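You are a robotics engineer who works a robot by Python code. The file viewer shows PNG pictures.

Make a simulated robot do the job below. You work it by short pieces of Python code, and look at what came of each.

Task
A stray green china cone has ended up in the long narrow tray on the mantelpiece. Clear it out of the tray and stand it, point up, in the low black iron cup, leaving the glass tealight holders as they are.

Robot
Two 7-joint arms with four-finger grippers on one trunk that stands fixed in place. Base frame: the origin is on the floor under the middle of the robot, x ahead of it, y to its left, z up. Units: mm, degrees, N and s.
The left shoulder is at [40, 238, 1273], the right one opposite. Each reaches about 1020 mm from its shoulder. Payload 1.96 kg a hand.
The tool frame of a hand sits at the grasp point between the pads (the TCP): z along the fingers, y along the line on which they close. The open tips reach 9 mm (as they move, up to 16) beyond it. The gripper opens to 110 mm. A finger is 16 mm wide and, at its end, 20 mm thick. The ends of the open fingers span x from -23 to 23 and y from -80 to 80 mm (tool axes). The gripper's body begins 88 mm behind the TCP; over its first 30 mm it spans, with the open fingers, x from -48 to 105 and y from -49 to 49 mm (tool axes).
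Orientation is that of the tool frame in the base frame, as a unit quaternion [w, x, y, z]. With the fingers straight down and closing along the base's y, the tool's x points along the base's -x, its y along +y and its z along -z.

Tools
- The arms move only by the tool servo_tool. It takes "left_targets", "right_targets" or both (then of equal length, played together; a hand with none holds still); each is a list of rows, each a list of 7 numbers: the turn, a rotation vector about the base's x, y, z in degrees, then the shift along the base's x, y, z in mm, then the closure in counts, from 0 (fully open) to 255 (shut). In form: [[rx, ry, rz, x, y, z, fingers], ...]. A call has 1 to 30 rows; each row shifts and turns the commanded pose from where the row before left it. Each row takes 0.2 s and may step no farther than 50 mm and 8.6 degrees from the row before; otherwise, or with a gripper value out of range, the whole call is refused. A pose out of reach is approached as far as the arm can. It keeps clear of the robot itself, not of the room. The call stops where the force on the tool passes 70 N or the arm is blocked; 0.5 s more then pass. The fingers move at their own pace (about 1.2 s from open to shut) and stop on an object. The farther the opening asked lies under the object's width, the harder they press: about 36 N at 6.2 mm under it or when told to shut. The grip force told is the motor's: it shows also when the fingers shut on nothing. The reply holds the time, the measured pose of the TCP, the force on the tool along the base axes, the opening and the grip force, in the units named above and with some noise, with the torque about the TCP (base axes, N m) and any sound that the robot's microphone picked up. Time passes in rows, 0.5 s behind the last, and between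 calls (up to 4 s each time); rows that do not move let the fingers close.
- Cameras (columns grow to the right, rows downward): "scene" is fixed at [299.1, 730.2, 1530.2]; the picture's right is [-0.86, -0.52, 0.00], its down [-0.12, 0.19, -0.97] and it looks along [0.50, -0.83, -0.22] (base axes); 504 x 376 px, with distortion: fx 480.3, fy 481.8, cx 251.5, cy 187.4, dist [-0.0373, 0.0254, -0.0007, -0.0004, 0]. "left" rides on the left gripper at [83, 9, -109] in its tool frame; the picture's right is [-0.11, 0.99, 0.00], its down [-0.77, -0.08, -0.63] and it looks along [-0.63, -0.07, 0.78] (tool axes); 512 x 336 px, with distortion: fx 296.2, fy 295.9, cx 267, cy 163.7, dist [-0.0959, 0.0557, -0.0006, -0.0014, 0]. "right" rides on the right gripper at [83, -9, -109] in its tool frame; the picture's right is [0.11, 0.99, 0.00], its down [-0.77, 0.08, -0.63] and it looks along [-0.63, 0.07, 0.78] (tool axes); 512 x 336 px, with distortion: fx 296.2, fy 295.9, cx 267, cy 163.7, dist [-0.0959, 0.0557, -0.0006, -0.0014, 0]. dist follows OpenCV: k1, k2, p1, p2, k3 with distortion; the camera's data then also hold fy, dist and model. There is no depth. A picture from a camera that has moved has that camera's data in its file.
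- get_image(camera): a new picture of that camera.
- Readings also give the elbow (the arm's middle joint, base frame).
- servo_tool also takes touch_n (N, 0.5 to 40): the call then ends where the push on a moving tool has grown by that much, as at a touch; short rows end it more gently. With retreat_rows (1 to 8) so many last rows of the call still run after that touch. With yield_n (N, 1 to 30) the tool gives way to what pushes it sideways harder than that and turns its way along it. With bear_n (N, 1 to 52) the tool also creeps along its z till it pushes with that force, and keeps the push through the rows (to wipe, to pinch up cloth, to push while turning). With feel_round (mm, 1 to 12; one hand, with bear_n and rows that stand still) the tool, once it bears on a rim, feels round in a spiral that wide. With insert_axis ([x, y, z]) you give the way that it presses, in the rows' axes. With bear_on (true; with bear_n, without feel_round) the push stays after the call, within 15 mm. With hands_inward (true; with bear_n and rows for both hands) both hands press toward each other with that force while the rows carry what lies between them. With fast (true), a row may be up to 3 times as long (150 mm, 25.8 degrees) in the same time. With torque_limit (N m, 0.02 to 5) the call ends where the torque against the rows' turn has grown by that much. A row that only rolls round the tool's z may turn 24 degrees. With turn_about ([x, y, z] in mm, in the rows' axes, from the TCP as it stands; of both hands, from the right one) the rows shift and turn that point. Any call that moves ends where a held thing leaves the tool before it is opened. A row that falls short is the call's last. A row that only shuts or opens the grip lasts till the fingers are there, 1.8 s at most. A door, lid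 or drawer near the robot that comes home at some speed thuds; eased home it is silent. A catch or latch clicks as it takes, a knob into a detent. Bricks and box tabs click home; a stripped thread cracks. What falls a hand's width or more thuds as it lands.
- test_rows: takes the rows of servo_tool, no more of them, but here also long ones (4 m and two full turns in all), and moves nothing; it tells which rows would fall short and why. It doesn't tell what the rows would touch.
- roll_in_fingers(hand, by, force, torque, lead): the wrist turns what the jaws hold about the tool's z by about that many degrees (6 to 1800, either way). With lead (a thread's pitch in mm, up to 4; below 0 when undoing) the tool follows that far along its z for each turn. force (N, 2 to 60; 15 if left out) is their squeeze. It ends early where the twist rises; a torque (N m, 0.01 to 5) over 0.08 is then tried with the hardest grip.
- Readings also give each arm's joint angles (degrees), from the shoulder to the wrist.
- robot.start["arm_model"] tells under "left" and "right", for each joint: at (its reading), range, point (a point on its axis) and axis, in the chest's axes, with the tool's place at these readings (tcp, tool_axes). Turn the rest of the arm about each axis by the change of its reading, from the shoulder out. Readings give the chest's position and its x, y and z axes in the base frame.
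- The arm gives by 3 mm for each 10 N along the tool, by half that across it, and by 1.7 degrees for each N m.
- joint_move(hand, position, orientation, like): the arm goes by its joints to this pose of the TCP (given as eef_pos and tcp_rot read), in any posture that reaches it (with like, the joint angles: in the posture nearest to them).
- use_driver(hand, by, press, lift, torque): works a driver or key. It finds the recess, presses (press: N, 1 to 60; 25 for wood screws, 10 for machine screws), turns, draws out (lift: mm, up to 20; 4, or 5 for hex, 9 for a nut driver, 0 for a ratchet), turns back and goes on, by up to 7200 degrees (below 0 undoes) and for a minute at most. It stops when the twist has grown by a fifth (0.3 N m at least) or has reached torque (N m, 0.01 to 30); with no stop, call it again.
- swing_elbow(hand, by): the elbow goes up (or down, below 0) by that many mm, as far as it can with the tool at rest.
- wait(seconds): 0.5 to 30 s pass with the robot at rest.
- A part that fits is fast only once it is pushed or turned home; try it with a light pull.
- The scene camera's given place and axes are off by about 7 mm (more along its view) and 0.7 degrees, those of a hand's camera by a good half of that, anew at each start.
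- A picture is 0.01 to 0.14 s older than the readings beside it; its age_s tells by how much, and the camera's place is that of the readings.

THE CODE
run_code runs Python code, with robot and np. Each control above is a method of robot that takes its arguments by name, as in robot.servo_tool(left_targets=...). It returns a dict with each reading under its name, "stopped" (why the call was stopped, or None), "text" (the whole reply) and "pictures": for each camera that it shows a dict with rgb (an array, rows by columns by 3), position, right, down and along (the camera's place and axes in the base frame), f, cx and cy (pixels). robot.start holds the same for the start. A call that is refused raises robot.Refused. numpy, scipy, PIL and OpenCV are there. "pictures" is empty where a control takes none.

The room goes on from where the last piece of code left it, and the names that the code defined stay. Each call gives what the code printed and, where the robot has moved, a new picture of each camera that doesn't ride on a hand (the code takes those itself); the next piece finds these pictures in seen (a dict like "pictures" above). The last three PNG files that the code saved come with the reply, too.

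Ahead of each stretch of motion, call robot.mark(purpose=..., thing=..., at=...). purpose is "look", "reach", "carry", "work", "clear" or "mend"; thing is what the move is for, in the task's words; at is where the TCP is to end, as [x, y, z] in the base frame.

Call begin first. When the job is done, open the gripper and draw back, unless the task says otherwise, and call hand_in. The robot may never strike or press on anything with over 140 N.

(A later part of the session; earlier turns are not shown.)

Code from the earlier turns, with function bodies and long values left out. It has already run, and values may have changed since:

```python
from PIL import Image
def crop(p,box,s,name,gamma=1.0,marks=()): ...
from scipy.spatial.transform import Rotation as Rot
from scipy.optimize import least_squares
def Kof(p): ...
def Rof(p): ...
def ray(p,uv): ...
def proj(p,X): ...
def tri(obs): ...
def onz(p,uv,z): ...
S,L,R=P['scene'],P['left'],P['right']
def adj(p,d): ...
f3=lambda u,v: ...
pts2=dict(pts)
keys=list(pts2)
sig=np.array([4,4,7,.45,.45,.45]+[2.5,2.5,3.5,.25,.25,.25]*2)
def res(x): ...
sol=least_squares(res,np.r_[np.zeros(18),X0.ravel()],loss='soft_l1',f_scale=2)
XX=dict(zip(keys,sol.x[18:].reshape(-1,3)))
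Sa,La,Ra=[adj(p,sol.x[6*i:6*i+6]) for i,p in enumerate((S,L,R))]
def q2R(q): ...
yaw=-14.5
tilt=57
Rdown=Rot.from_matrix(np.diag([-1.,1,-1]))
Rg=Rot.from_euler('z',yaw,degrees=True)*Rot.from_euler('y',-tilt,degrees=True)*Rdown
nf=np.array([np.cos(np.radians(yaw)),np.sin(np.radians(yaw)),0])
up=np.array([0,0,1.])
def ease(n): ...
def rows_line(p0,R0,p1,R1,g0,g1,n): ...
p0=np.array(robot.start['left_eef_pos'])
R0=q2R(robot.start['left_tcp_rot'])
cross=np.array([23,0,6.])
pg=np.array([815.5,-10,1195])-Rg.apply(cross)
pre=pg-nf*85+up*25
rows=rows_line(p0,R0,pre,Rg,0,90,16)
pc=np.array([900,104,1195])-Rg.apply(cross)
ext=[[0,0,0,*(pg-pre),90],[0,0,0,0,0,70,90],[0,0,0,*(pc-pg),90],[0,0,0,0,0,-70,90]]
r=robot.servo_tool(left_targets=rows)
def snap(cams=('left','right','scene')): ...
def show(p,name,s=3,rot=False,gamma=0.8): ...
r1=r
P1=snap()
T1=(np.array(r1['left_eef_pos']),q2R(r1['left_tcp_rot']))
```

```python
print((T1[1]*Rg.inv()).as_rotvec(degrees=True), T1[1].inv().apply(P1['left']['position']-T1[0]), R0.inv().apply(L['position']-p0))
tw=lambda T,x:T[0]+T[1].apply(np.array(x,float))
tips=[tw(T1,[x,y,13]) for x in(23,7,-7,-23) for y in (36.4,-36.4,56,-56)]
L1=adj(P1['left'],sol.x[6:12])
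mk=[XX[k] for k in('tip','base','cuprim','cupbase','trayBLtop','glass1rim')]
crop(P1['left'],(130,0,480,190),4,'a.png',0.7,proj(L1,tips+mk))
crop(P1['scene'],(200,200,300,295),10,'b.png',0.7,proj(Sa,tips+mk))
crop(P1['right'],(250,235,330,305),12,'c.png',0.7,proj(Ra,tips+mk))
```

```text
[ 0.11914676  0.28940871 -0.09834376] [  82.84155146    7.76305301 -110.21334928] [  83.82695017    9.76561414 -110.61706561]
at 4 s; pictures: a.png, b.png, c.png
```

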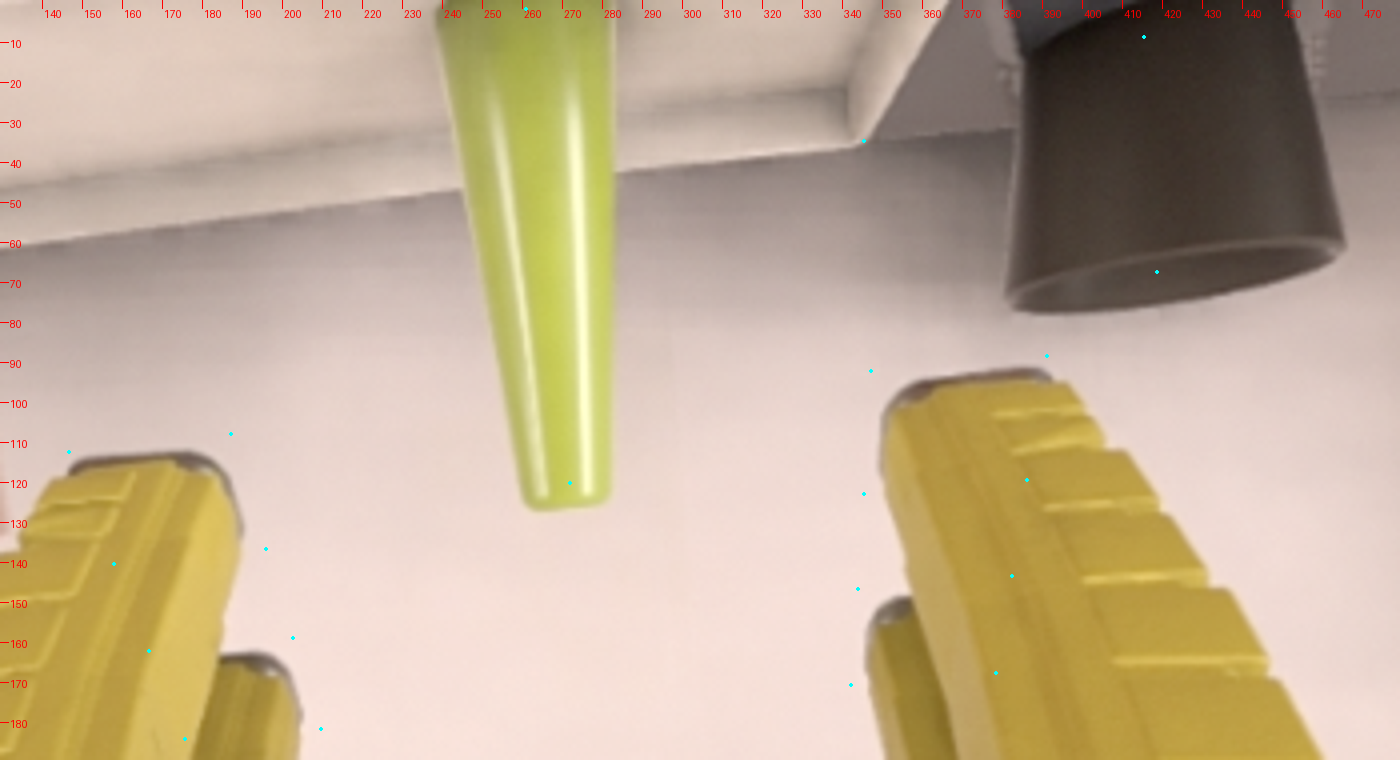

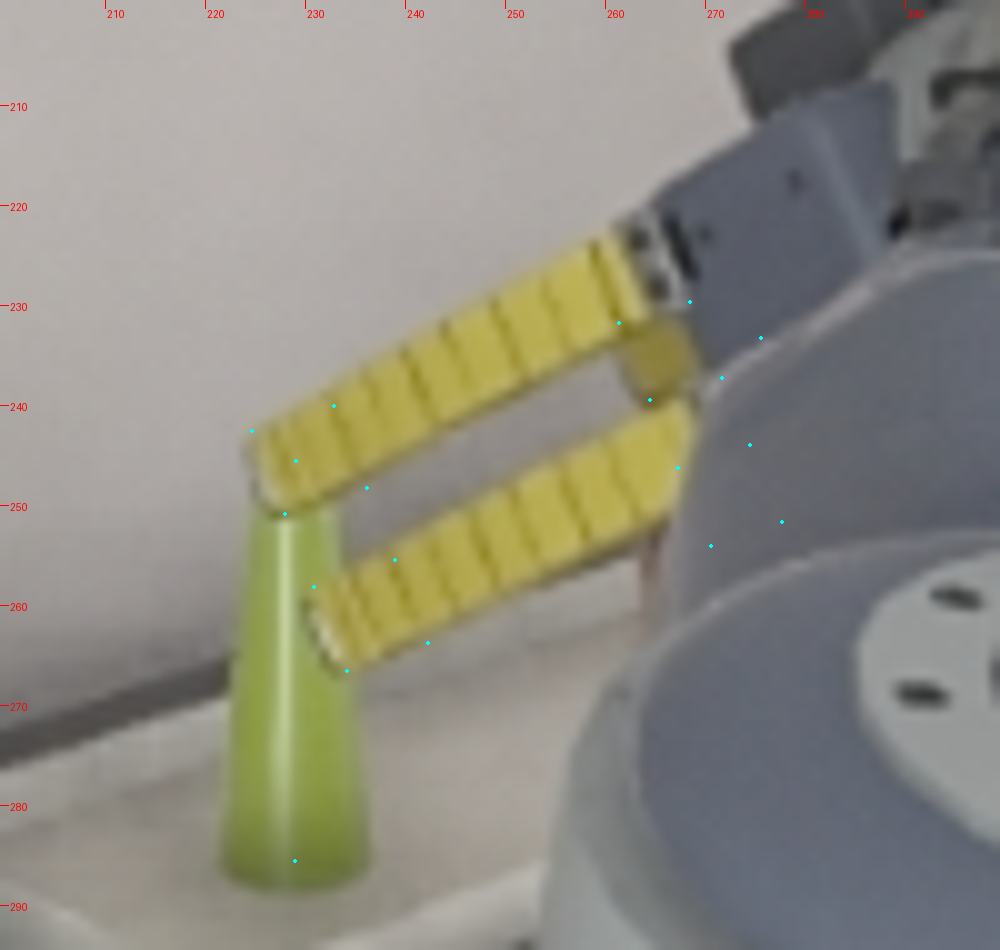

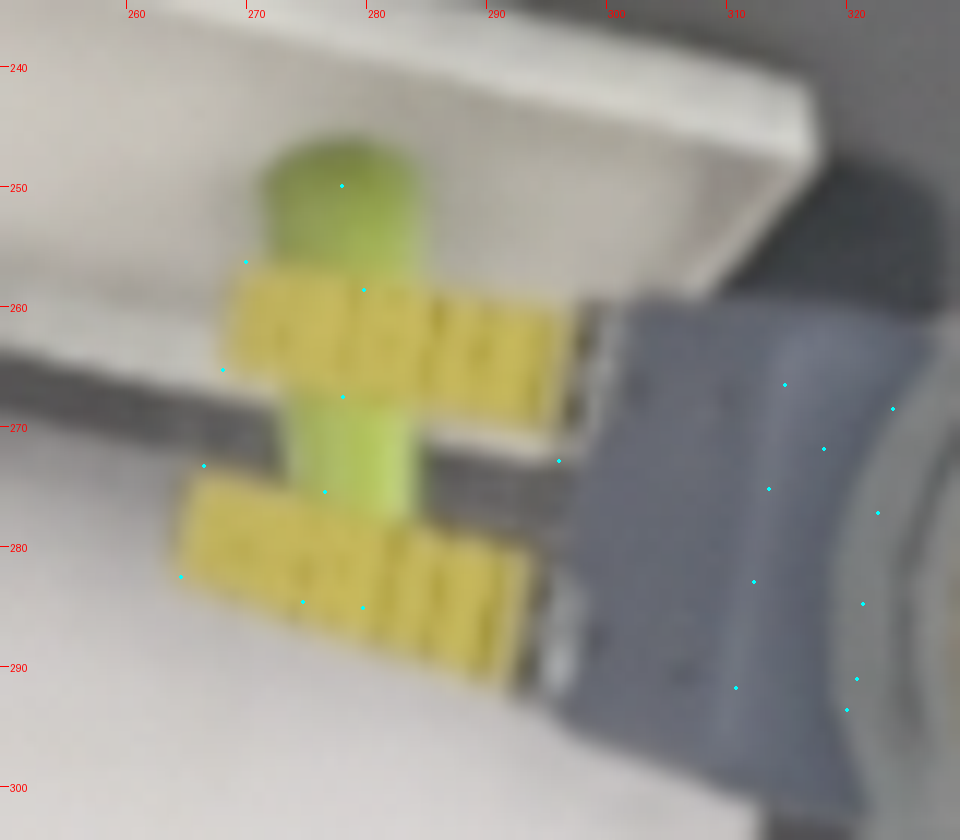

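```python
def avgpic(c,n=6):
    ps=[robot.get_image(camera=c)['pictures'][c] for _ in range(n)]
    q=dict(ps[0])
    for k in('position','right','down','along'): q[k]=np.mean([p[k] for p in ps],0)
    q['rgb']=np.mean([p['rgb'] for p in ps],0).astype(np.uint8)
    print(c,q['position'],np.std([p['position'] for p in ps],0))
    return q
Lb=avgpic('left'); Rb=avgpic('right')
print(Rg.inv().apply(Lb['position']-pre))
obs1={'tip':(271,124.5),'cuprim':(422.3,68.3),'trayBLtop':(345.7,36),'glass1rim':f3(272,413)}
fing={ # tool-frame point: observations
 'S':[((-15,56,13),(226,247)),((15,56,13),(232,263))],
 'R':[((15,-56,13),(268.4,260.5)),((-15,-56,13),(264.7,277.8))]}
def res2(x):
    cams=[adj(p,x[6*i:6*i+6]) for i,p in enumerate((S,L,Rb))]
    c1=adj(Lb,x[6:12])
    X=x[18:].reshape(-1,3); r=list(x[:18]/sig)
    for k,Xk in zip(keys,X):
        for c,uv in zip(cams,pts2[k]):
            if uv: r+=list((proj(c,Xk)[0]-uv)/0.6)
        if k in obs1: r+=list((proj(c1,Xk)[0]-obs1[k])/1.0)
    for c,k in((cams[0],'S'),(cams[2],'R')):
        for t,uv in fing[k]: r+=list((proj(c,tw(((T1[0]+pre)/2,T1[1]),t))[0]-uv)/1.0)
    # symmetry of the fingers in own camera
    for a,b,xx in(((190,129),(349.7,113),9),((205,177.5),(346.3,163),-21)):
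        ys=[]
        for uv in(a,b):
            o,d=ray(c1,uv); o=np.array([83,9,-109])+T1[1].inv().apply(o-Lb['position']); d=T1[1].inv().apply(d)
            ys.append((o+d*(xx-o[0])/d[0])[1])
        r.append(np.mean(ys)/0.5)
    i,j=keys.index('tip'),keys.index('base'); r+=list((X[i]-X[j])[:2]/0.3)
    i,j=keys.index('cuprim'),keys.index('cupbase'); r+=list((X[i]-X[j])[:2]/0.3)
    return np.array(r)
sol2=least_squares(res2,sol.x,loss='soft_l1',f_scale=2)
print(sol2.x[:18].reshape(3,6).round(2),np.abs(sol2.fun[18:]).max())
X2=dict(zip(keys,sol2.x[18:].reshape(-1,3)))
for k in keys[:9]: print(k,X2[k].round(1))
Sa,La,Ra=[adj(p,sol2.x[6*i:6*i+6]) for i,p in enumerate((S,L,Rb))]; L1=adj(Lb,sol2.x[6:12])
circ=lambda c,r,n=24:[np.array(c)+r*np.array([np.cos(t),np.sin(t),0]) for t in np.linspace(0,2*np.pi,n,endpoint=False)]
mk=circ(X2['tip'],8)+circ(X2['base'],15)+circ(X2['cuprim'],34)+circ(X2['cupbase'],27)
crop(Lb,(130,0,480,190),4,'a.png',0.7,proj(L1,mk))
crop(S,(125,225,305,325),8,'b.png',0.7,proj(Sa,mk))
crop(L,(190,195,310,285),10,'c.png',0.5,proj(La,mk))
```

```text
left [ 608.7   53.  1232.4] [1.13686838e-13 0.00000000e+00 2.27373675e-13]
right [ 267.3 -114.6 1519.3] [0.00000000e+00 1.42108547e-14 0.00000000e+00]
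[  83.94104868    9.21471651 -110.60835861]
[[-4.88 -1.4   3.3  -0.87  0.49  0.24]
 [-1.72 -2.09  4.04 -0.04  0.1  -0.09]
 [ 0.74 -0.14 -0.74  0.12 -0.08  0.  ]] 1.5918239292769463
tip [ 811.2  -10.5 1223.1]
base [ 811.2  -10.5 1139.5]
cuprim [ 895.4  102.8 1185.4]
cupbase [ 895.4  102.8 1135.6]
trayFLtop [ 776.8   68.3 1151.3]
trayFLbot [ 775.5   67.5 1135.5]
trayBLtop [ 878.9   42.3 1152.3]
glass1rim [ 777.2 -141.  1219.2]
candletop [ 874.4  245.3 1207.9]
at 4 s; pictures: a.png, b.png, c.png
```

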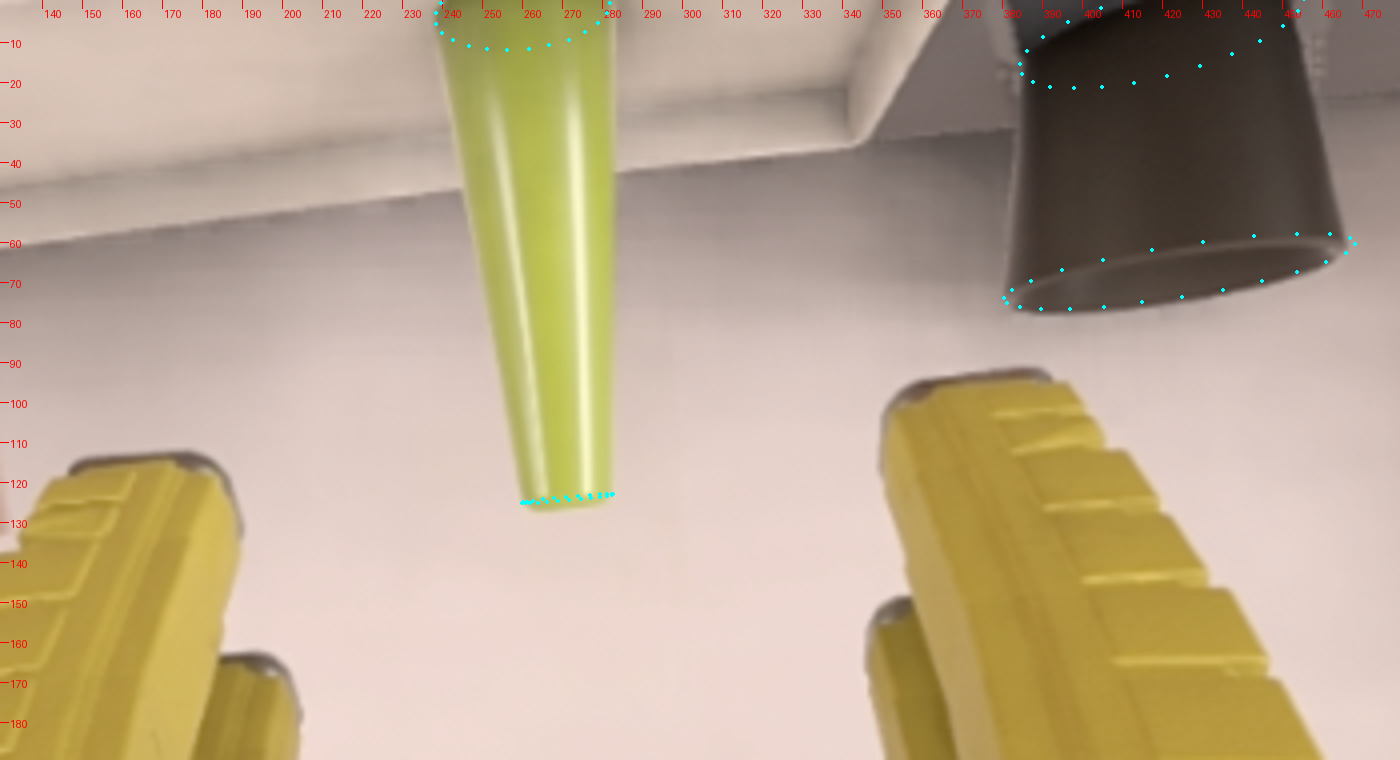

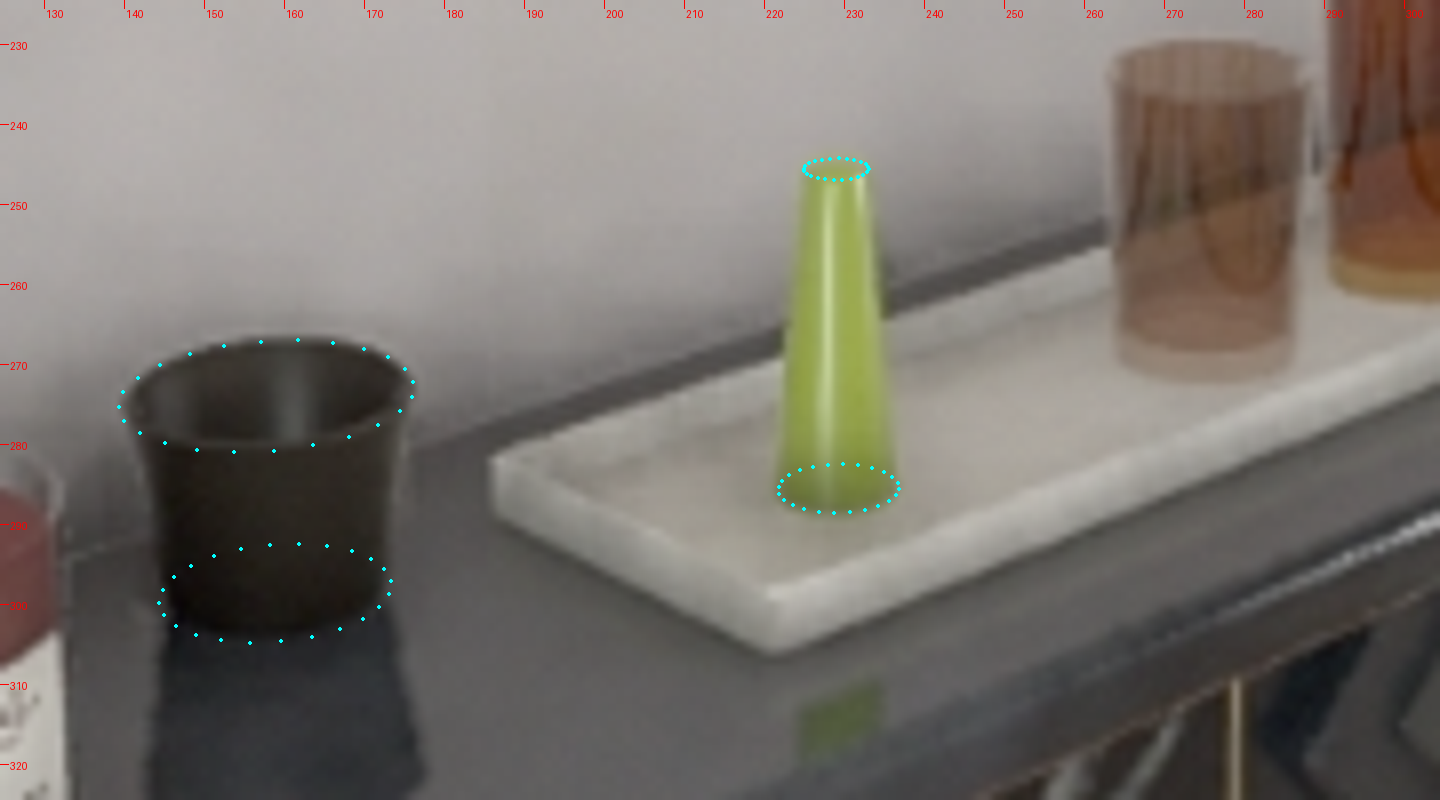

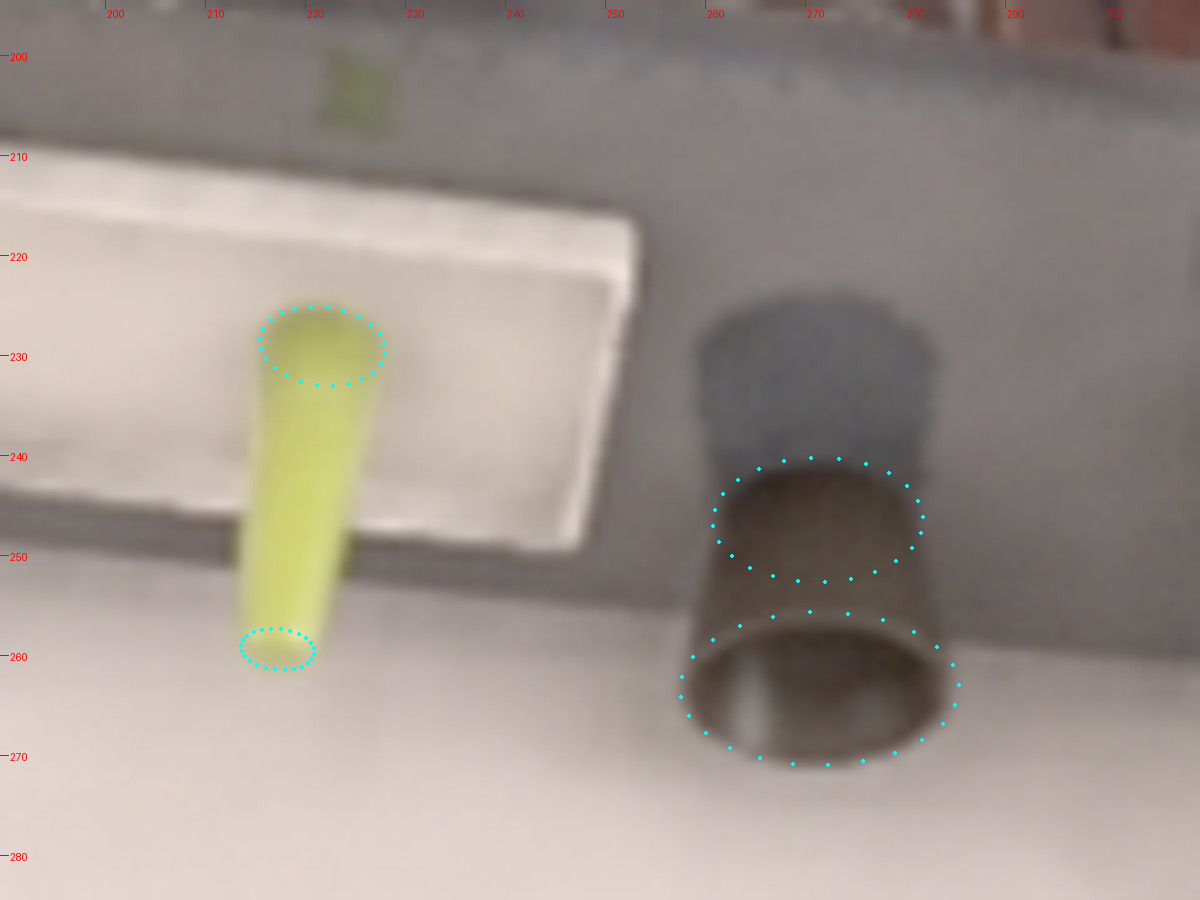

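```python
Mc=np.array([[-0.11,0.99,0],[-0.77,-0.08,-0.63],[-0.63,-0.07,0.78]])
Mc=(Rof(L)@R0.as_matrix()+Rof(Lb)@T1[1].as_matrix())/2; U,_,Vt=np.linalg.svd(Mc); Mc=U@Vt; print(Mc.round(3))
def toolpose(p):
    Rt=Rot.from_matrix(Rof(p).T@Mc); return np.array(p['position'])-Rt.apply([83,9,-109]),Rt
Tb=toolpose(Lb); print(Tb[0],(Tb[1]*Rg.inv()).as_rotvec(degrees=True),toolpose(L)[0])
def ontoolx(praw,uv,xx):
    T=toolpose(praw); o,d=ray(adj(praw,sol2.x[6:12]),uv); o=T[1].inv().apply(o-T[0]); d=T[1].inv().apply(d)
    return o+d*(xx-o[0])/d[0]
print('72 inner far edge')
for uv in [(570,400),(560,460),(545,520),(520,590),(505,700),(498,850),(497,1000),(1052,350),(1075,430),(1110,540),(1135,680),(1143,850),(1146,980)]:
    print(uv,ontoolx(Lb,f3(*uv),8).round(1))
print('72 tip',[ontoolx(Lb,f3(*uv),22).round(1) for uv in[(447,346),(535,339),(1090,283),(1172,277)]])
print('110 inner far edge')
for uv in [(412,420),(435,520),(455,700),(480,900),(1228,330),(1205,480),(1170,700),(1135,900)]:
    print(uv,ontoolx(L,f3(*uv),8).round(1))
```

```text
[[-0.107  0.994 -0.   ]
 [-0.773 -0.083 -0.63 ]
 [-0.626 -0.067  0.777]]
[ 738.69918717    9.84283411 1241.81649439] [ 0.19073303  0.30154999 -0.08997724] [ 338.3137279   136.83569681 1483.16546614]
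72 inner far edge
(570, 400) [  8.  -39.   16.8]
(560, 460) [  8.  -37.    0.2]
(545, 520) [  8.  -36.1 -13.5]
(520, 590) [  8.  -36.3 -26.9]
(505, 700) [  8.  -33.7 -44.1]
(498, 850) [  8.  -29.8 -62.1]
(497, 1000) [  8.  -26.3 -75.7]
(1052, 350) [ 8.  39.1 18.3]
(1075, 430) [ 8.  37.4 -3.6]
(1110, 540) [  8.   36.2 -26.4]
(1135, 680) [  8.   33.3 -47.4]
(1143, 850) [  8.   28.9 -65.7]
(1146, 980) [  8.   26.1 -76.5]
72 tip [array([ 22. , -53.7,  13.1]), array([ 22. , -39.6,  12.2]), array([22. , 42.5, 12.8]), array([22. , 54.3, 12.5])]
110 inner far edge
(412, 420) [  8.  -65.8  15.5]
(435, 520) [  8.  -52.7 -11.5]
(455, 700) [  8.  -39.6 -43.7]
(480, 900) [  8.  -30.2 -67. ]
(1228, 330) [ 8.  67.8 19.8]
(1205, 480) [  8.   51.1 -16.8]
(1170, 700) [  8.   36.  -50.2]
(1135, 900) [  8.   27.  -70.1]
at 4 s; pictures: none, as the robot has not moved
```

```python
cone=np.array([811.5,-10.5,1198]); cross=np.array([23,0,4.])
pg=cone-Tb[1].apply(cross); print(pg)
robot.mark(purpose='reach',thing='green china cone',at=pg.round(0).tolist())
rows=rows_line(Tb[0],Rg,pg,Rg,90,150,7)
r=robot.servo_tool(left_targets=rows)
def brief(r): print(r['stopped'],*[l for l in r['text'].split('\n') if not l.startswith(('right','chest'))],sep='\n')
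brief(r)
P2=snap(); T2=toolpose(P2['left']); print(T2[0])
mk=circ(X2['tip'],8)+circ(X2['base'],15)+circ(X2['cuprim'],34)
crop(P2['left'],(0,0,512,336),3,'a.png',0.8,proj(adj(P2['left'],sol2.x[6:12]),mk+[tw(T2,[23,0,z]) for z in(-6,4,14)]+[tw(T2,[7,0,z]) for z in(-6,4,14)]))
crop(P2['scene'],(130,200,300,320),8,'b.png',0.7)
crop(P2['right'],(220,225,360,325),9,'c.png',0.7)
```

```text
[ 820.48903471  -12.88189418 1219.41316966]
None
clock: 5.8
left_eef_pos: [821.1, -11.6, 1220.2]
left_tcp_rot: [0.475, 0.112, 0.871, -0.061]
left_contact_force: [0.3, 0.0, 0.7]
left_wrist_torque: [-0.01, -0.01, 0.01]
left_gripper_width: 45.9
left_finger_force: 3.8
left_joint angles: [96.5, 17.1, -89.4, 83.4, -153.1, 71.6, -135.8]
left_elbow: [471.1, 339.5, 1324.6]
left joints allow a turn about the tool's z of: [90.0, -320.0]
[ 820.94218147  -13.04070577 1219.04250852]
at 6 s; pictures: scene, a.png, b.png, c.png
```

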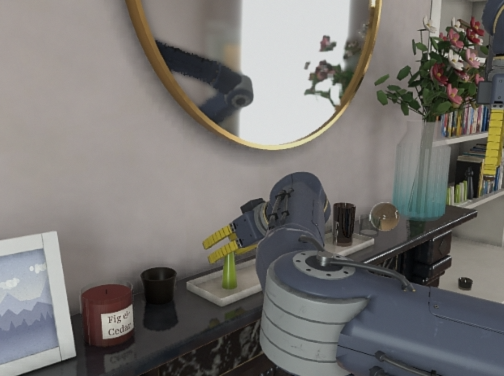

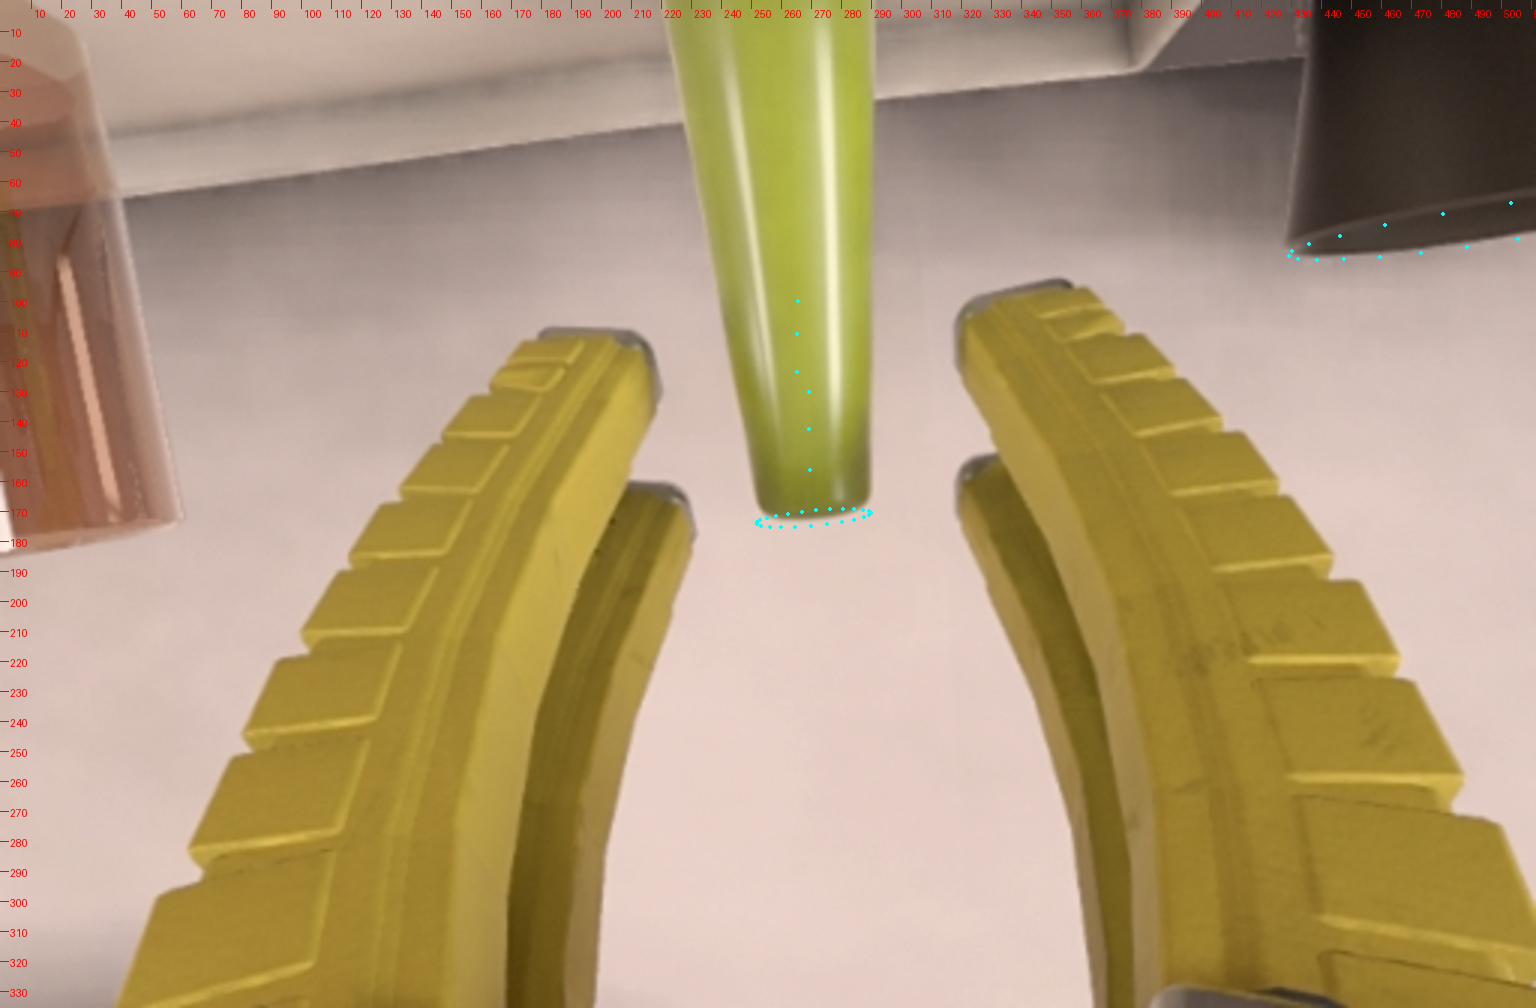

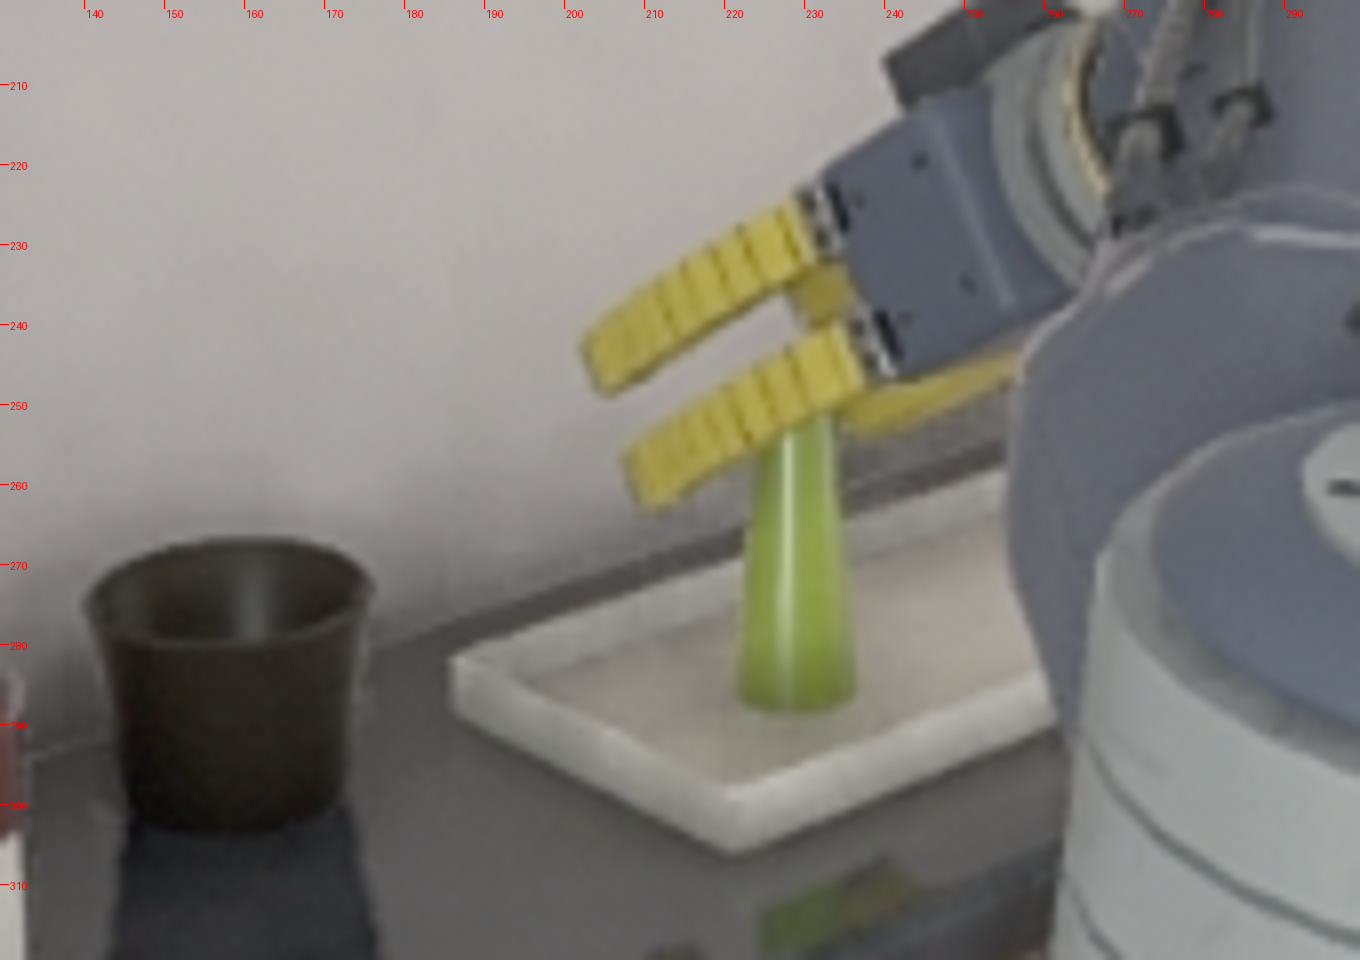

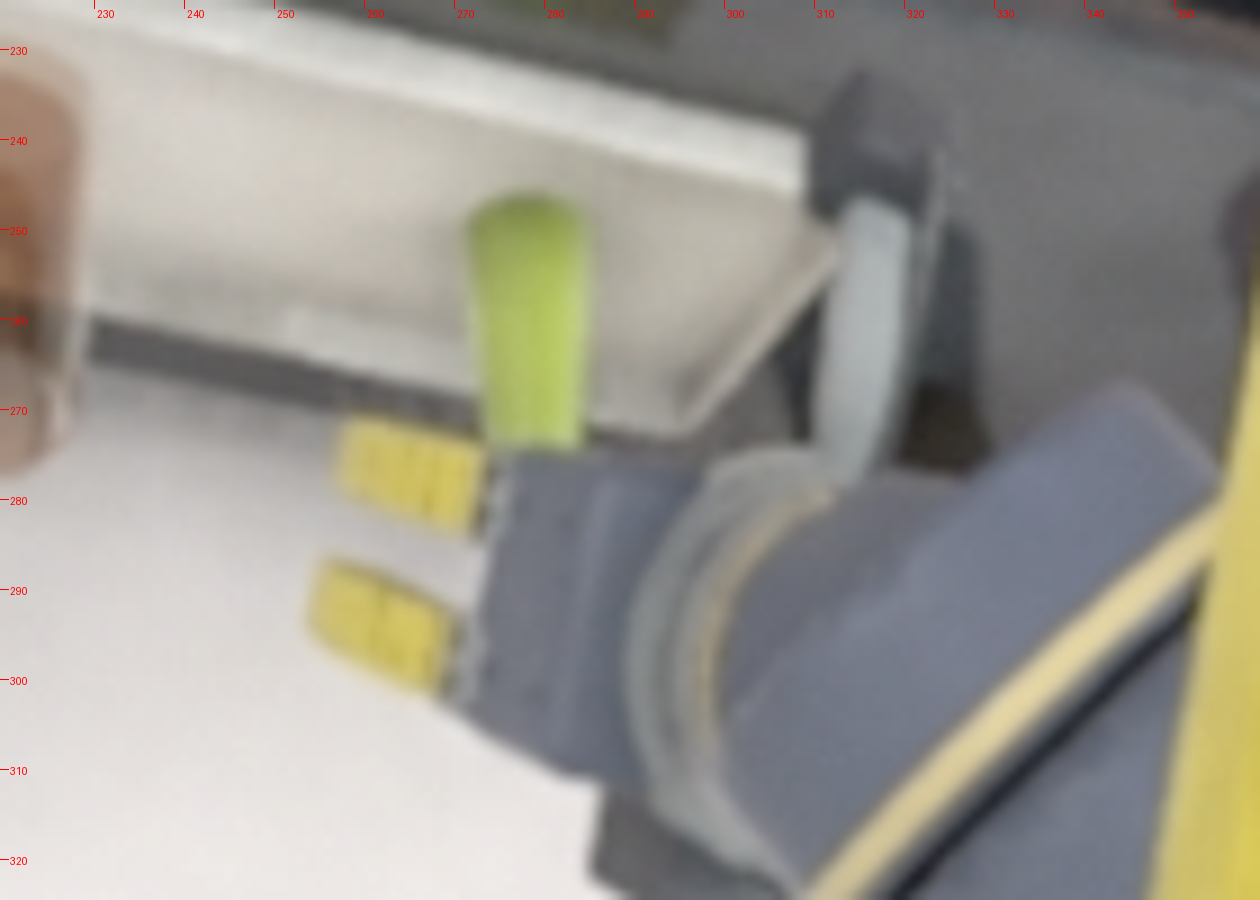

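```python
r=robot.servo_tool(left_targets=[[0,0,0,0,0,0,g] for g in(175,195,208,218,218,218)])
brief(r)
P3=snap(); T3=toolpose(P3['left']); print(T3[0])
crop(P3['left'],(0,0,512,336),3,'a.png',0.8,proj(adj(P3['left'],sol2.x[6:12]),mk))
crop(P3['scene'],(130,200,300,320),8,'b.png',0.7,proj(Sa,mk))
crop(P3['right'],(220,225,360,325),9,'c.png',0.7,proj(Ra,mk))
```

```text
None
clock: 8.0
left_eef_pos: [821.0, -11.7, 1220.2]
left_tcp_rot: [0.473, 0.113, 0.872, -0.06]
left_contact_force: [-1.0, 0.3, -0.3]
left_mean force: [0.06, 0.05, -0.03]
left_wrist_torque: [-0.01, 0.0, -0.02]
left_gripper_width: 17.4
left_finger_force: 5.0
left_joint angles: [96.5, 17.1, -89.4, 83.4, -153.1, 71.6, -135.8]
left_elbow: [471.1, 339.5, 1324.6]
left joints allow a turn about the tool's z of: [90.0, -320.0]
[ 820.83686343  -13.16074489 1218.92553777]
at 8 s; pictures: scene, a.png, b.png, c.png
```

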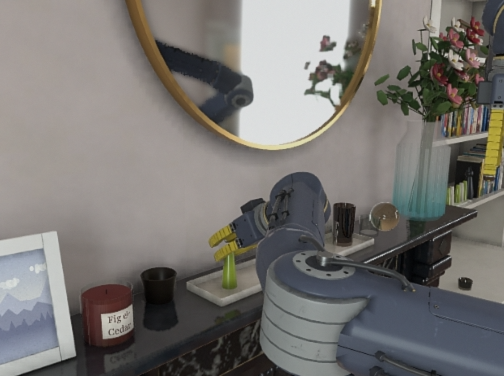

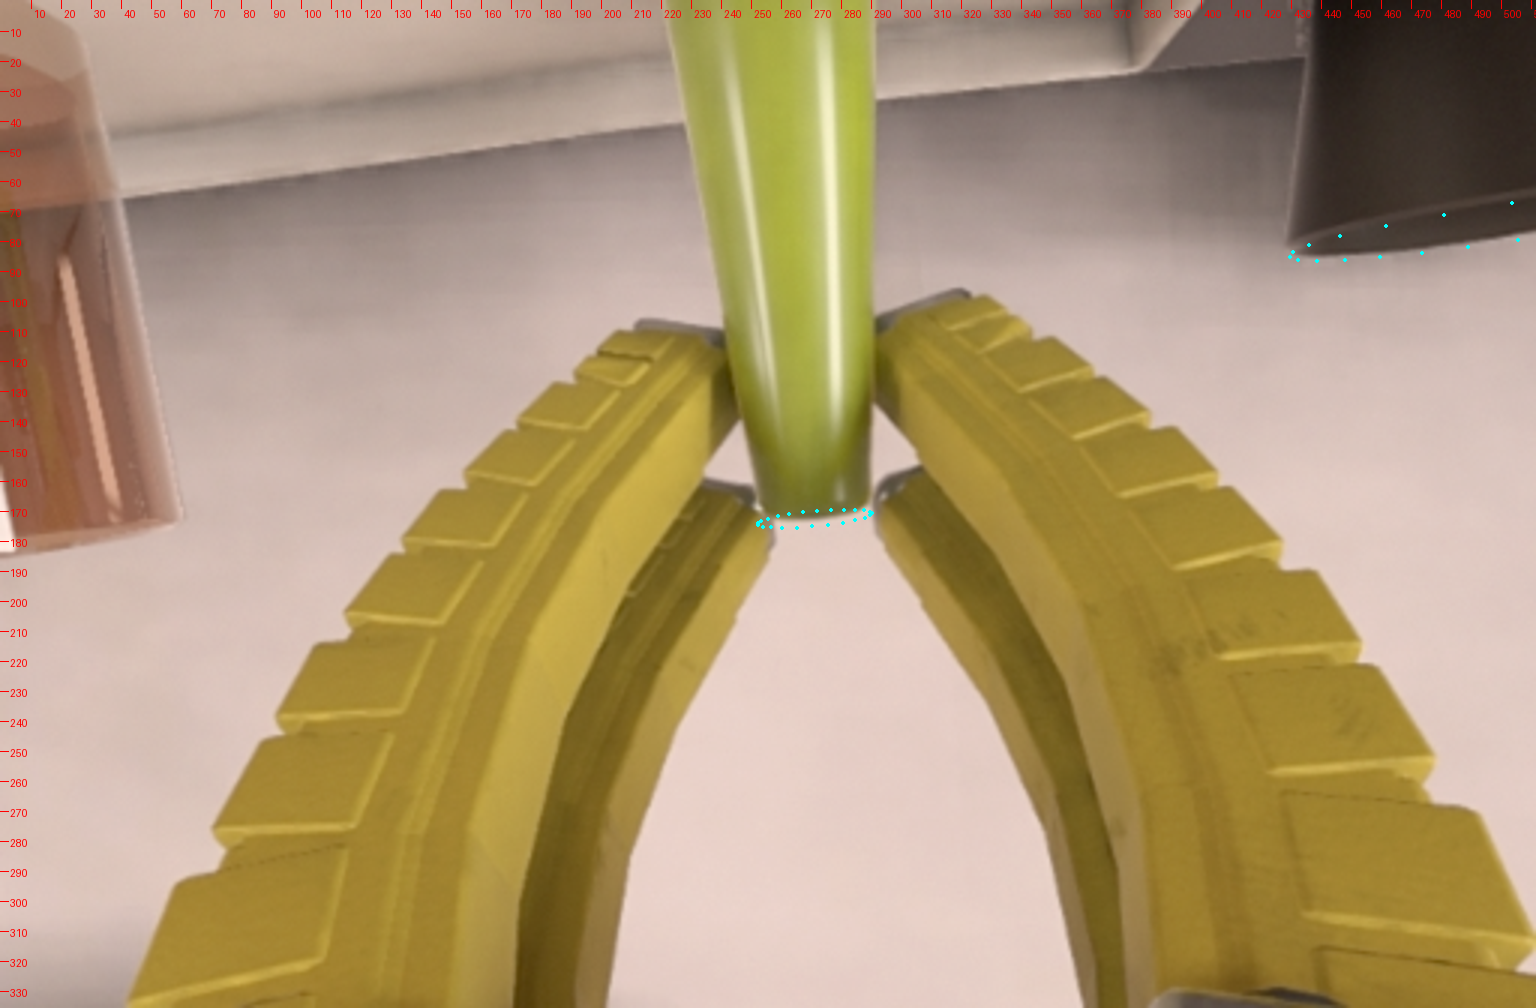

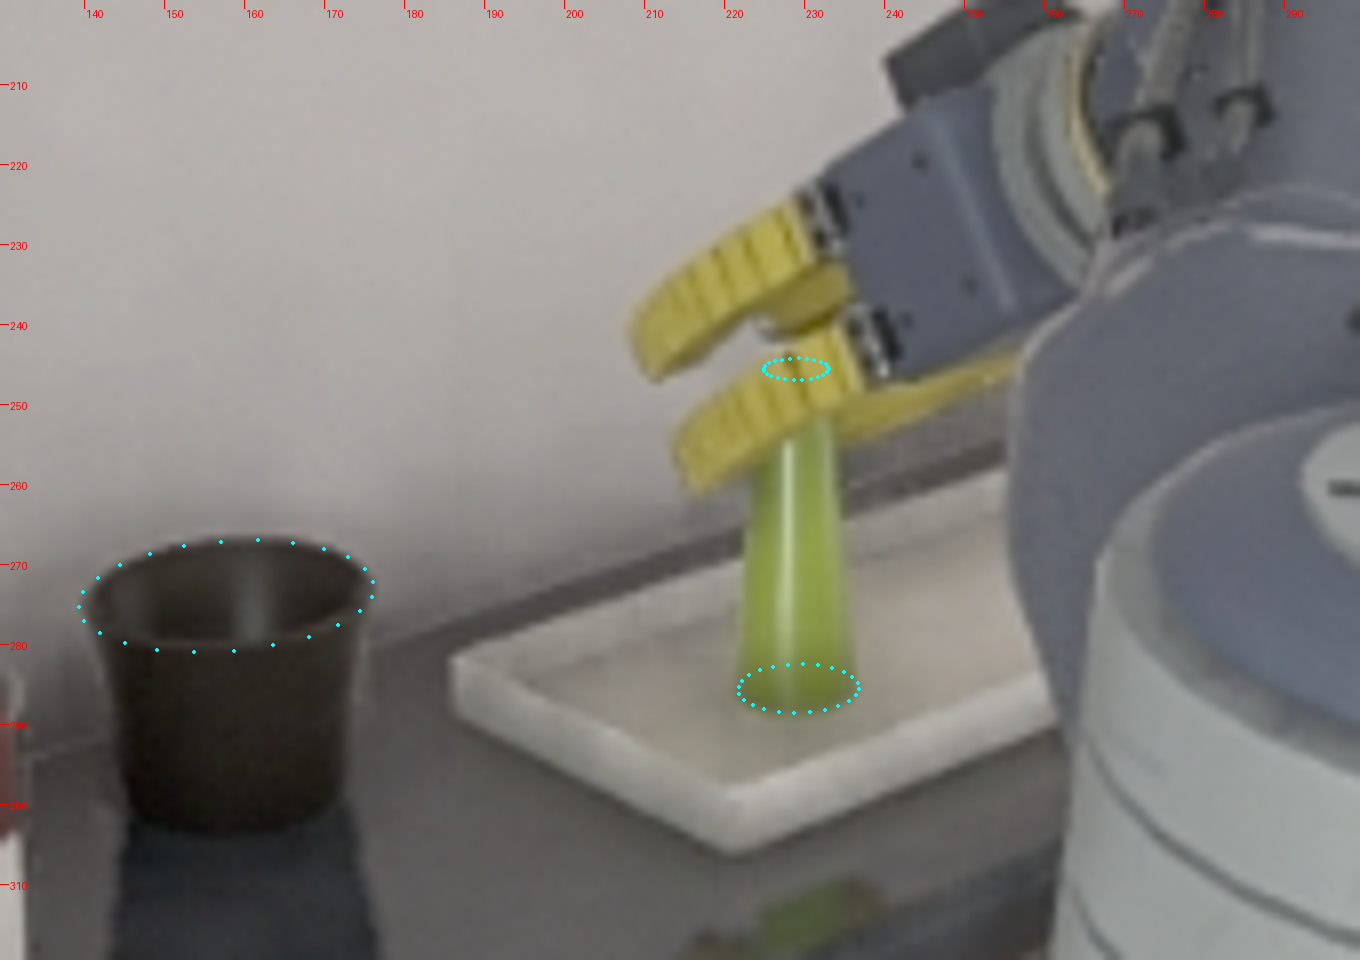

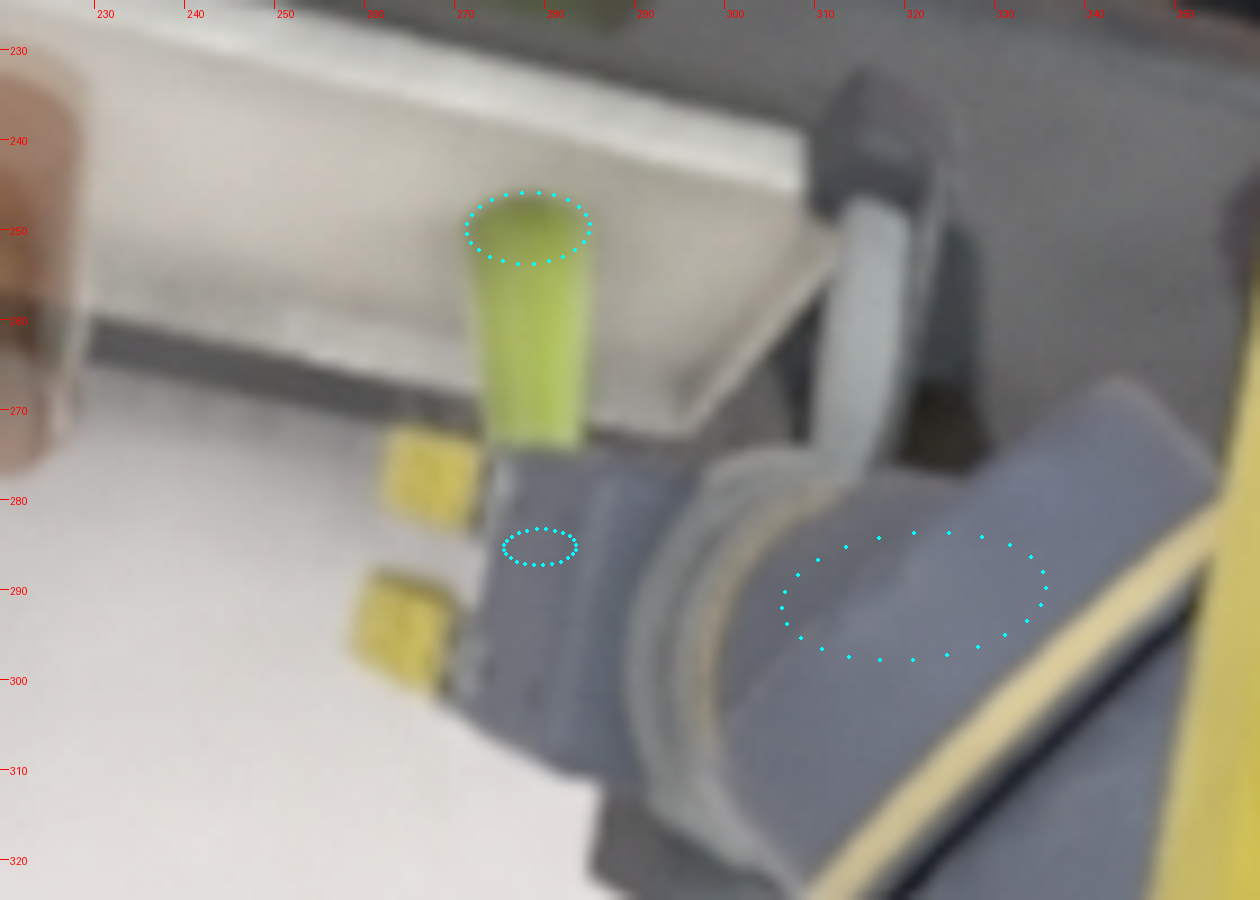

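```python
Lc=avgpic('left')
crop(Lc,(190,85,350,235),8,'a.png',0.7)
for nm,uvs,xx in [('upper far edge',[(257.5,178),(256,184),(245,204),(224,242),(291,172),(293,178),(307,199),(329,236)],-22),
 ('lower far edge',[(246,139),(236,152),(290.5,134),(303,149),(213,190),(330,181)],8),
 ('lower end',[(212,106),(240,110),(320,96),(292,105)],22),
 ('upper end',[(235,159),(250,163),(305,155),(293,160)],-8)]:
    print(nm,[ontoolx(Lc,uv,xx).round(1).tolist() for uv in uvs])
for z in (1190,1198,1206,1214,1223): print(z,T3[1].inv().apply(np.array([811.2,-10.5,z])-T3[0]).round(1))
# silhouettes -> cone depth
def edges(p,rowsv):
    a=p['rgb'].astype(float); g=a[...,1]-a[...,2]; out=[]
    for v in rowsv:
        s=g[v,200:320]; bg=np.median(np.r_[s[:10],s[-10:]]); idx=np.where(s>bg+18)[0]
        l,rr=idx[0],idx[-1]; th=bg+18
        out.append(((200+l-(s[l]-th)/(s[l]-s[l-1]),v),(200+rr+(s[rr]-th)/(s[rr]-s[rr+1]),v)))
    return out
E=[(adj(Lb,sol2.x[6:12]),edges(Lb,range(10,118,4))),(adj(P2['left'],sol2.x[6:12]),edges(P2['left'],range(2,90,4)))]
def rc(x):
    r=[]
    for c,es in E:
        for pr in es:
            for uv,sg in zip(pr,(-1,1)):
                o,d=ray(c,uv); t=((x[:2]-o[:2])@d[:2])/(d[:2]@d[:2]); q=o+t*d
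                r.append(np.linalg.norm(q[:2]-x[:2])-(x[2]+x[3]*(1198-q[2])))
    return r
s3=least_squares(rc,[811,-10.5,10,.08],loss='soft_l1',f_scale=.2); print(s3.x,np.std(s3.fun))
```

```text
left [ 690.9   30.  1208.7] [0. 0. 0.]
upper far edge [[-22.0, -9.3, 13.6], [-22.0, -10.0, 9.0], [-22.0, -15.0, -4.8], [-22.0, -23.0, -26.6], [-22.0, 8.8, 16.2], [-22.0, 9.5, 11.3], [-22.0, 15.2, -4.6], [-22.0, 22.2, -27.3]]
lower far edge [[8.0, -10.5, 6.9], [8.0, -14.3, -2.4], [8.0, 9.7, 7.7], [8.0, 14.2, -4.5], [8.0, -21.2, -25.1], [8.0, 22.1, -25.3]]
lower end [[22.0, -24.4, 15.2], [22.0, -11.1, 8.7], [22.0, 24.0, 14.6], [22.0, 11.3, 8.7]]
upper end [[-8.0, -19.0, 13.7], [-8.0, -11.1, 9.4], [-8.0, 16.3, 12.0], [-8.0, 10.1, 8.8]]
1190 [29.7  0.1  7.4]
1198 [23.   0.1  3. ]
1206 [16.3  0.1 -1.3]
1214 [ 9.6  0.1 -5.7]
1223 [  2.    0.1 -10.6]
[ 8.24001955e+02 -1.41120743e+01  1.14215871e+01  8.46754319e-02] 0.1564880682137424
at 8 s; pictures: a.png
```

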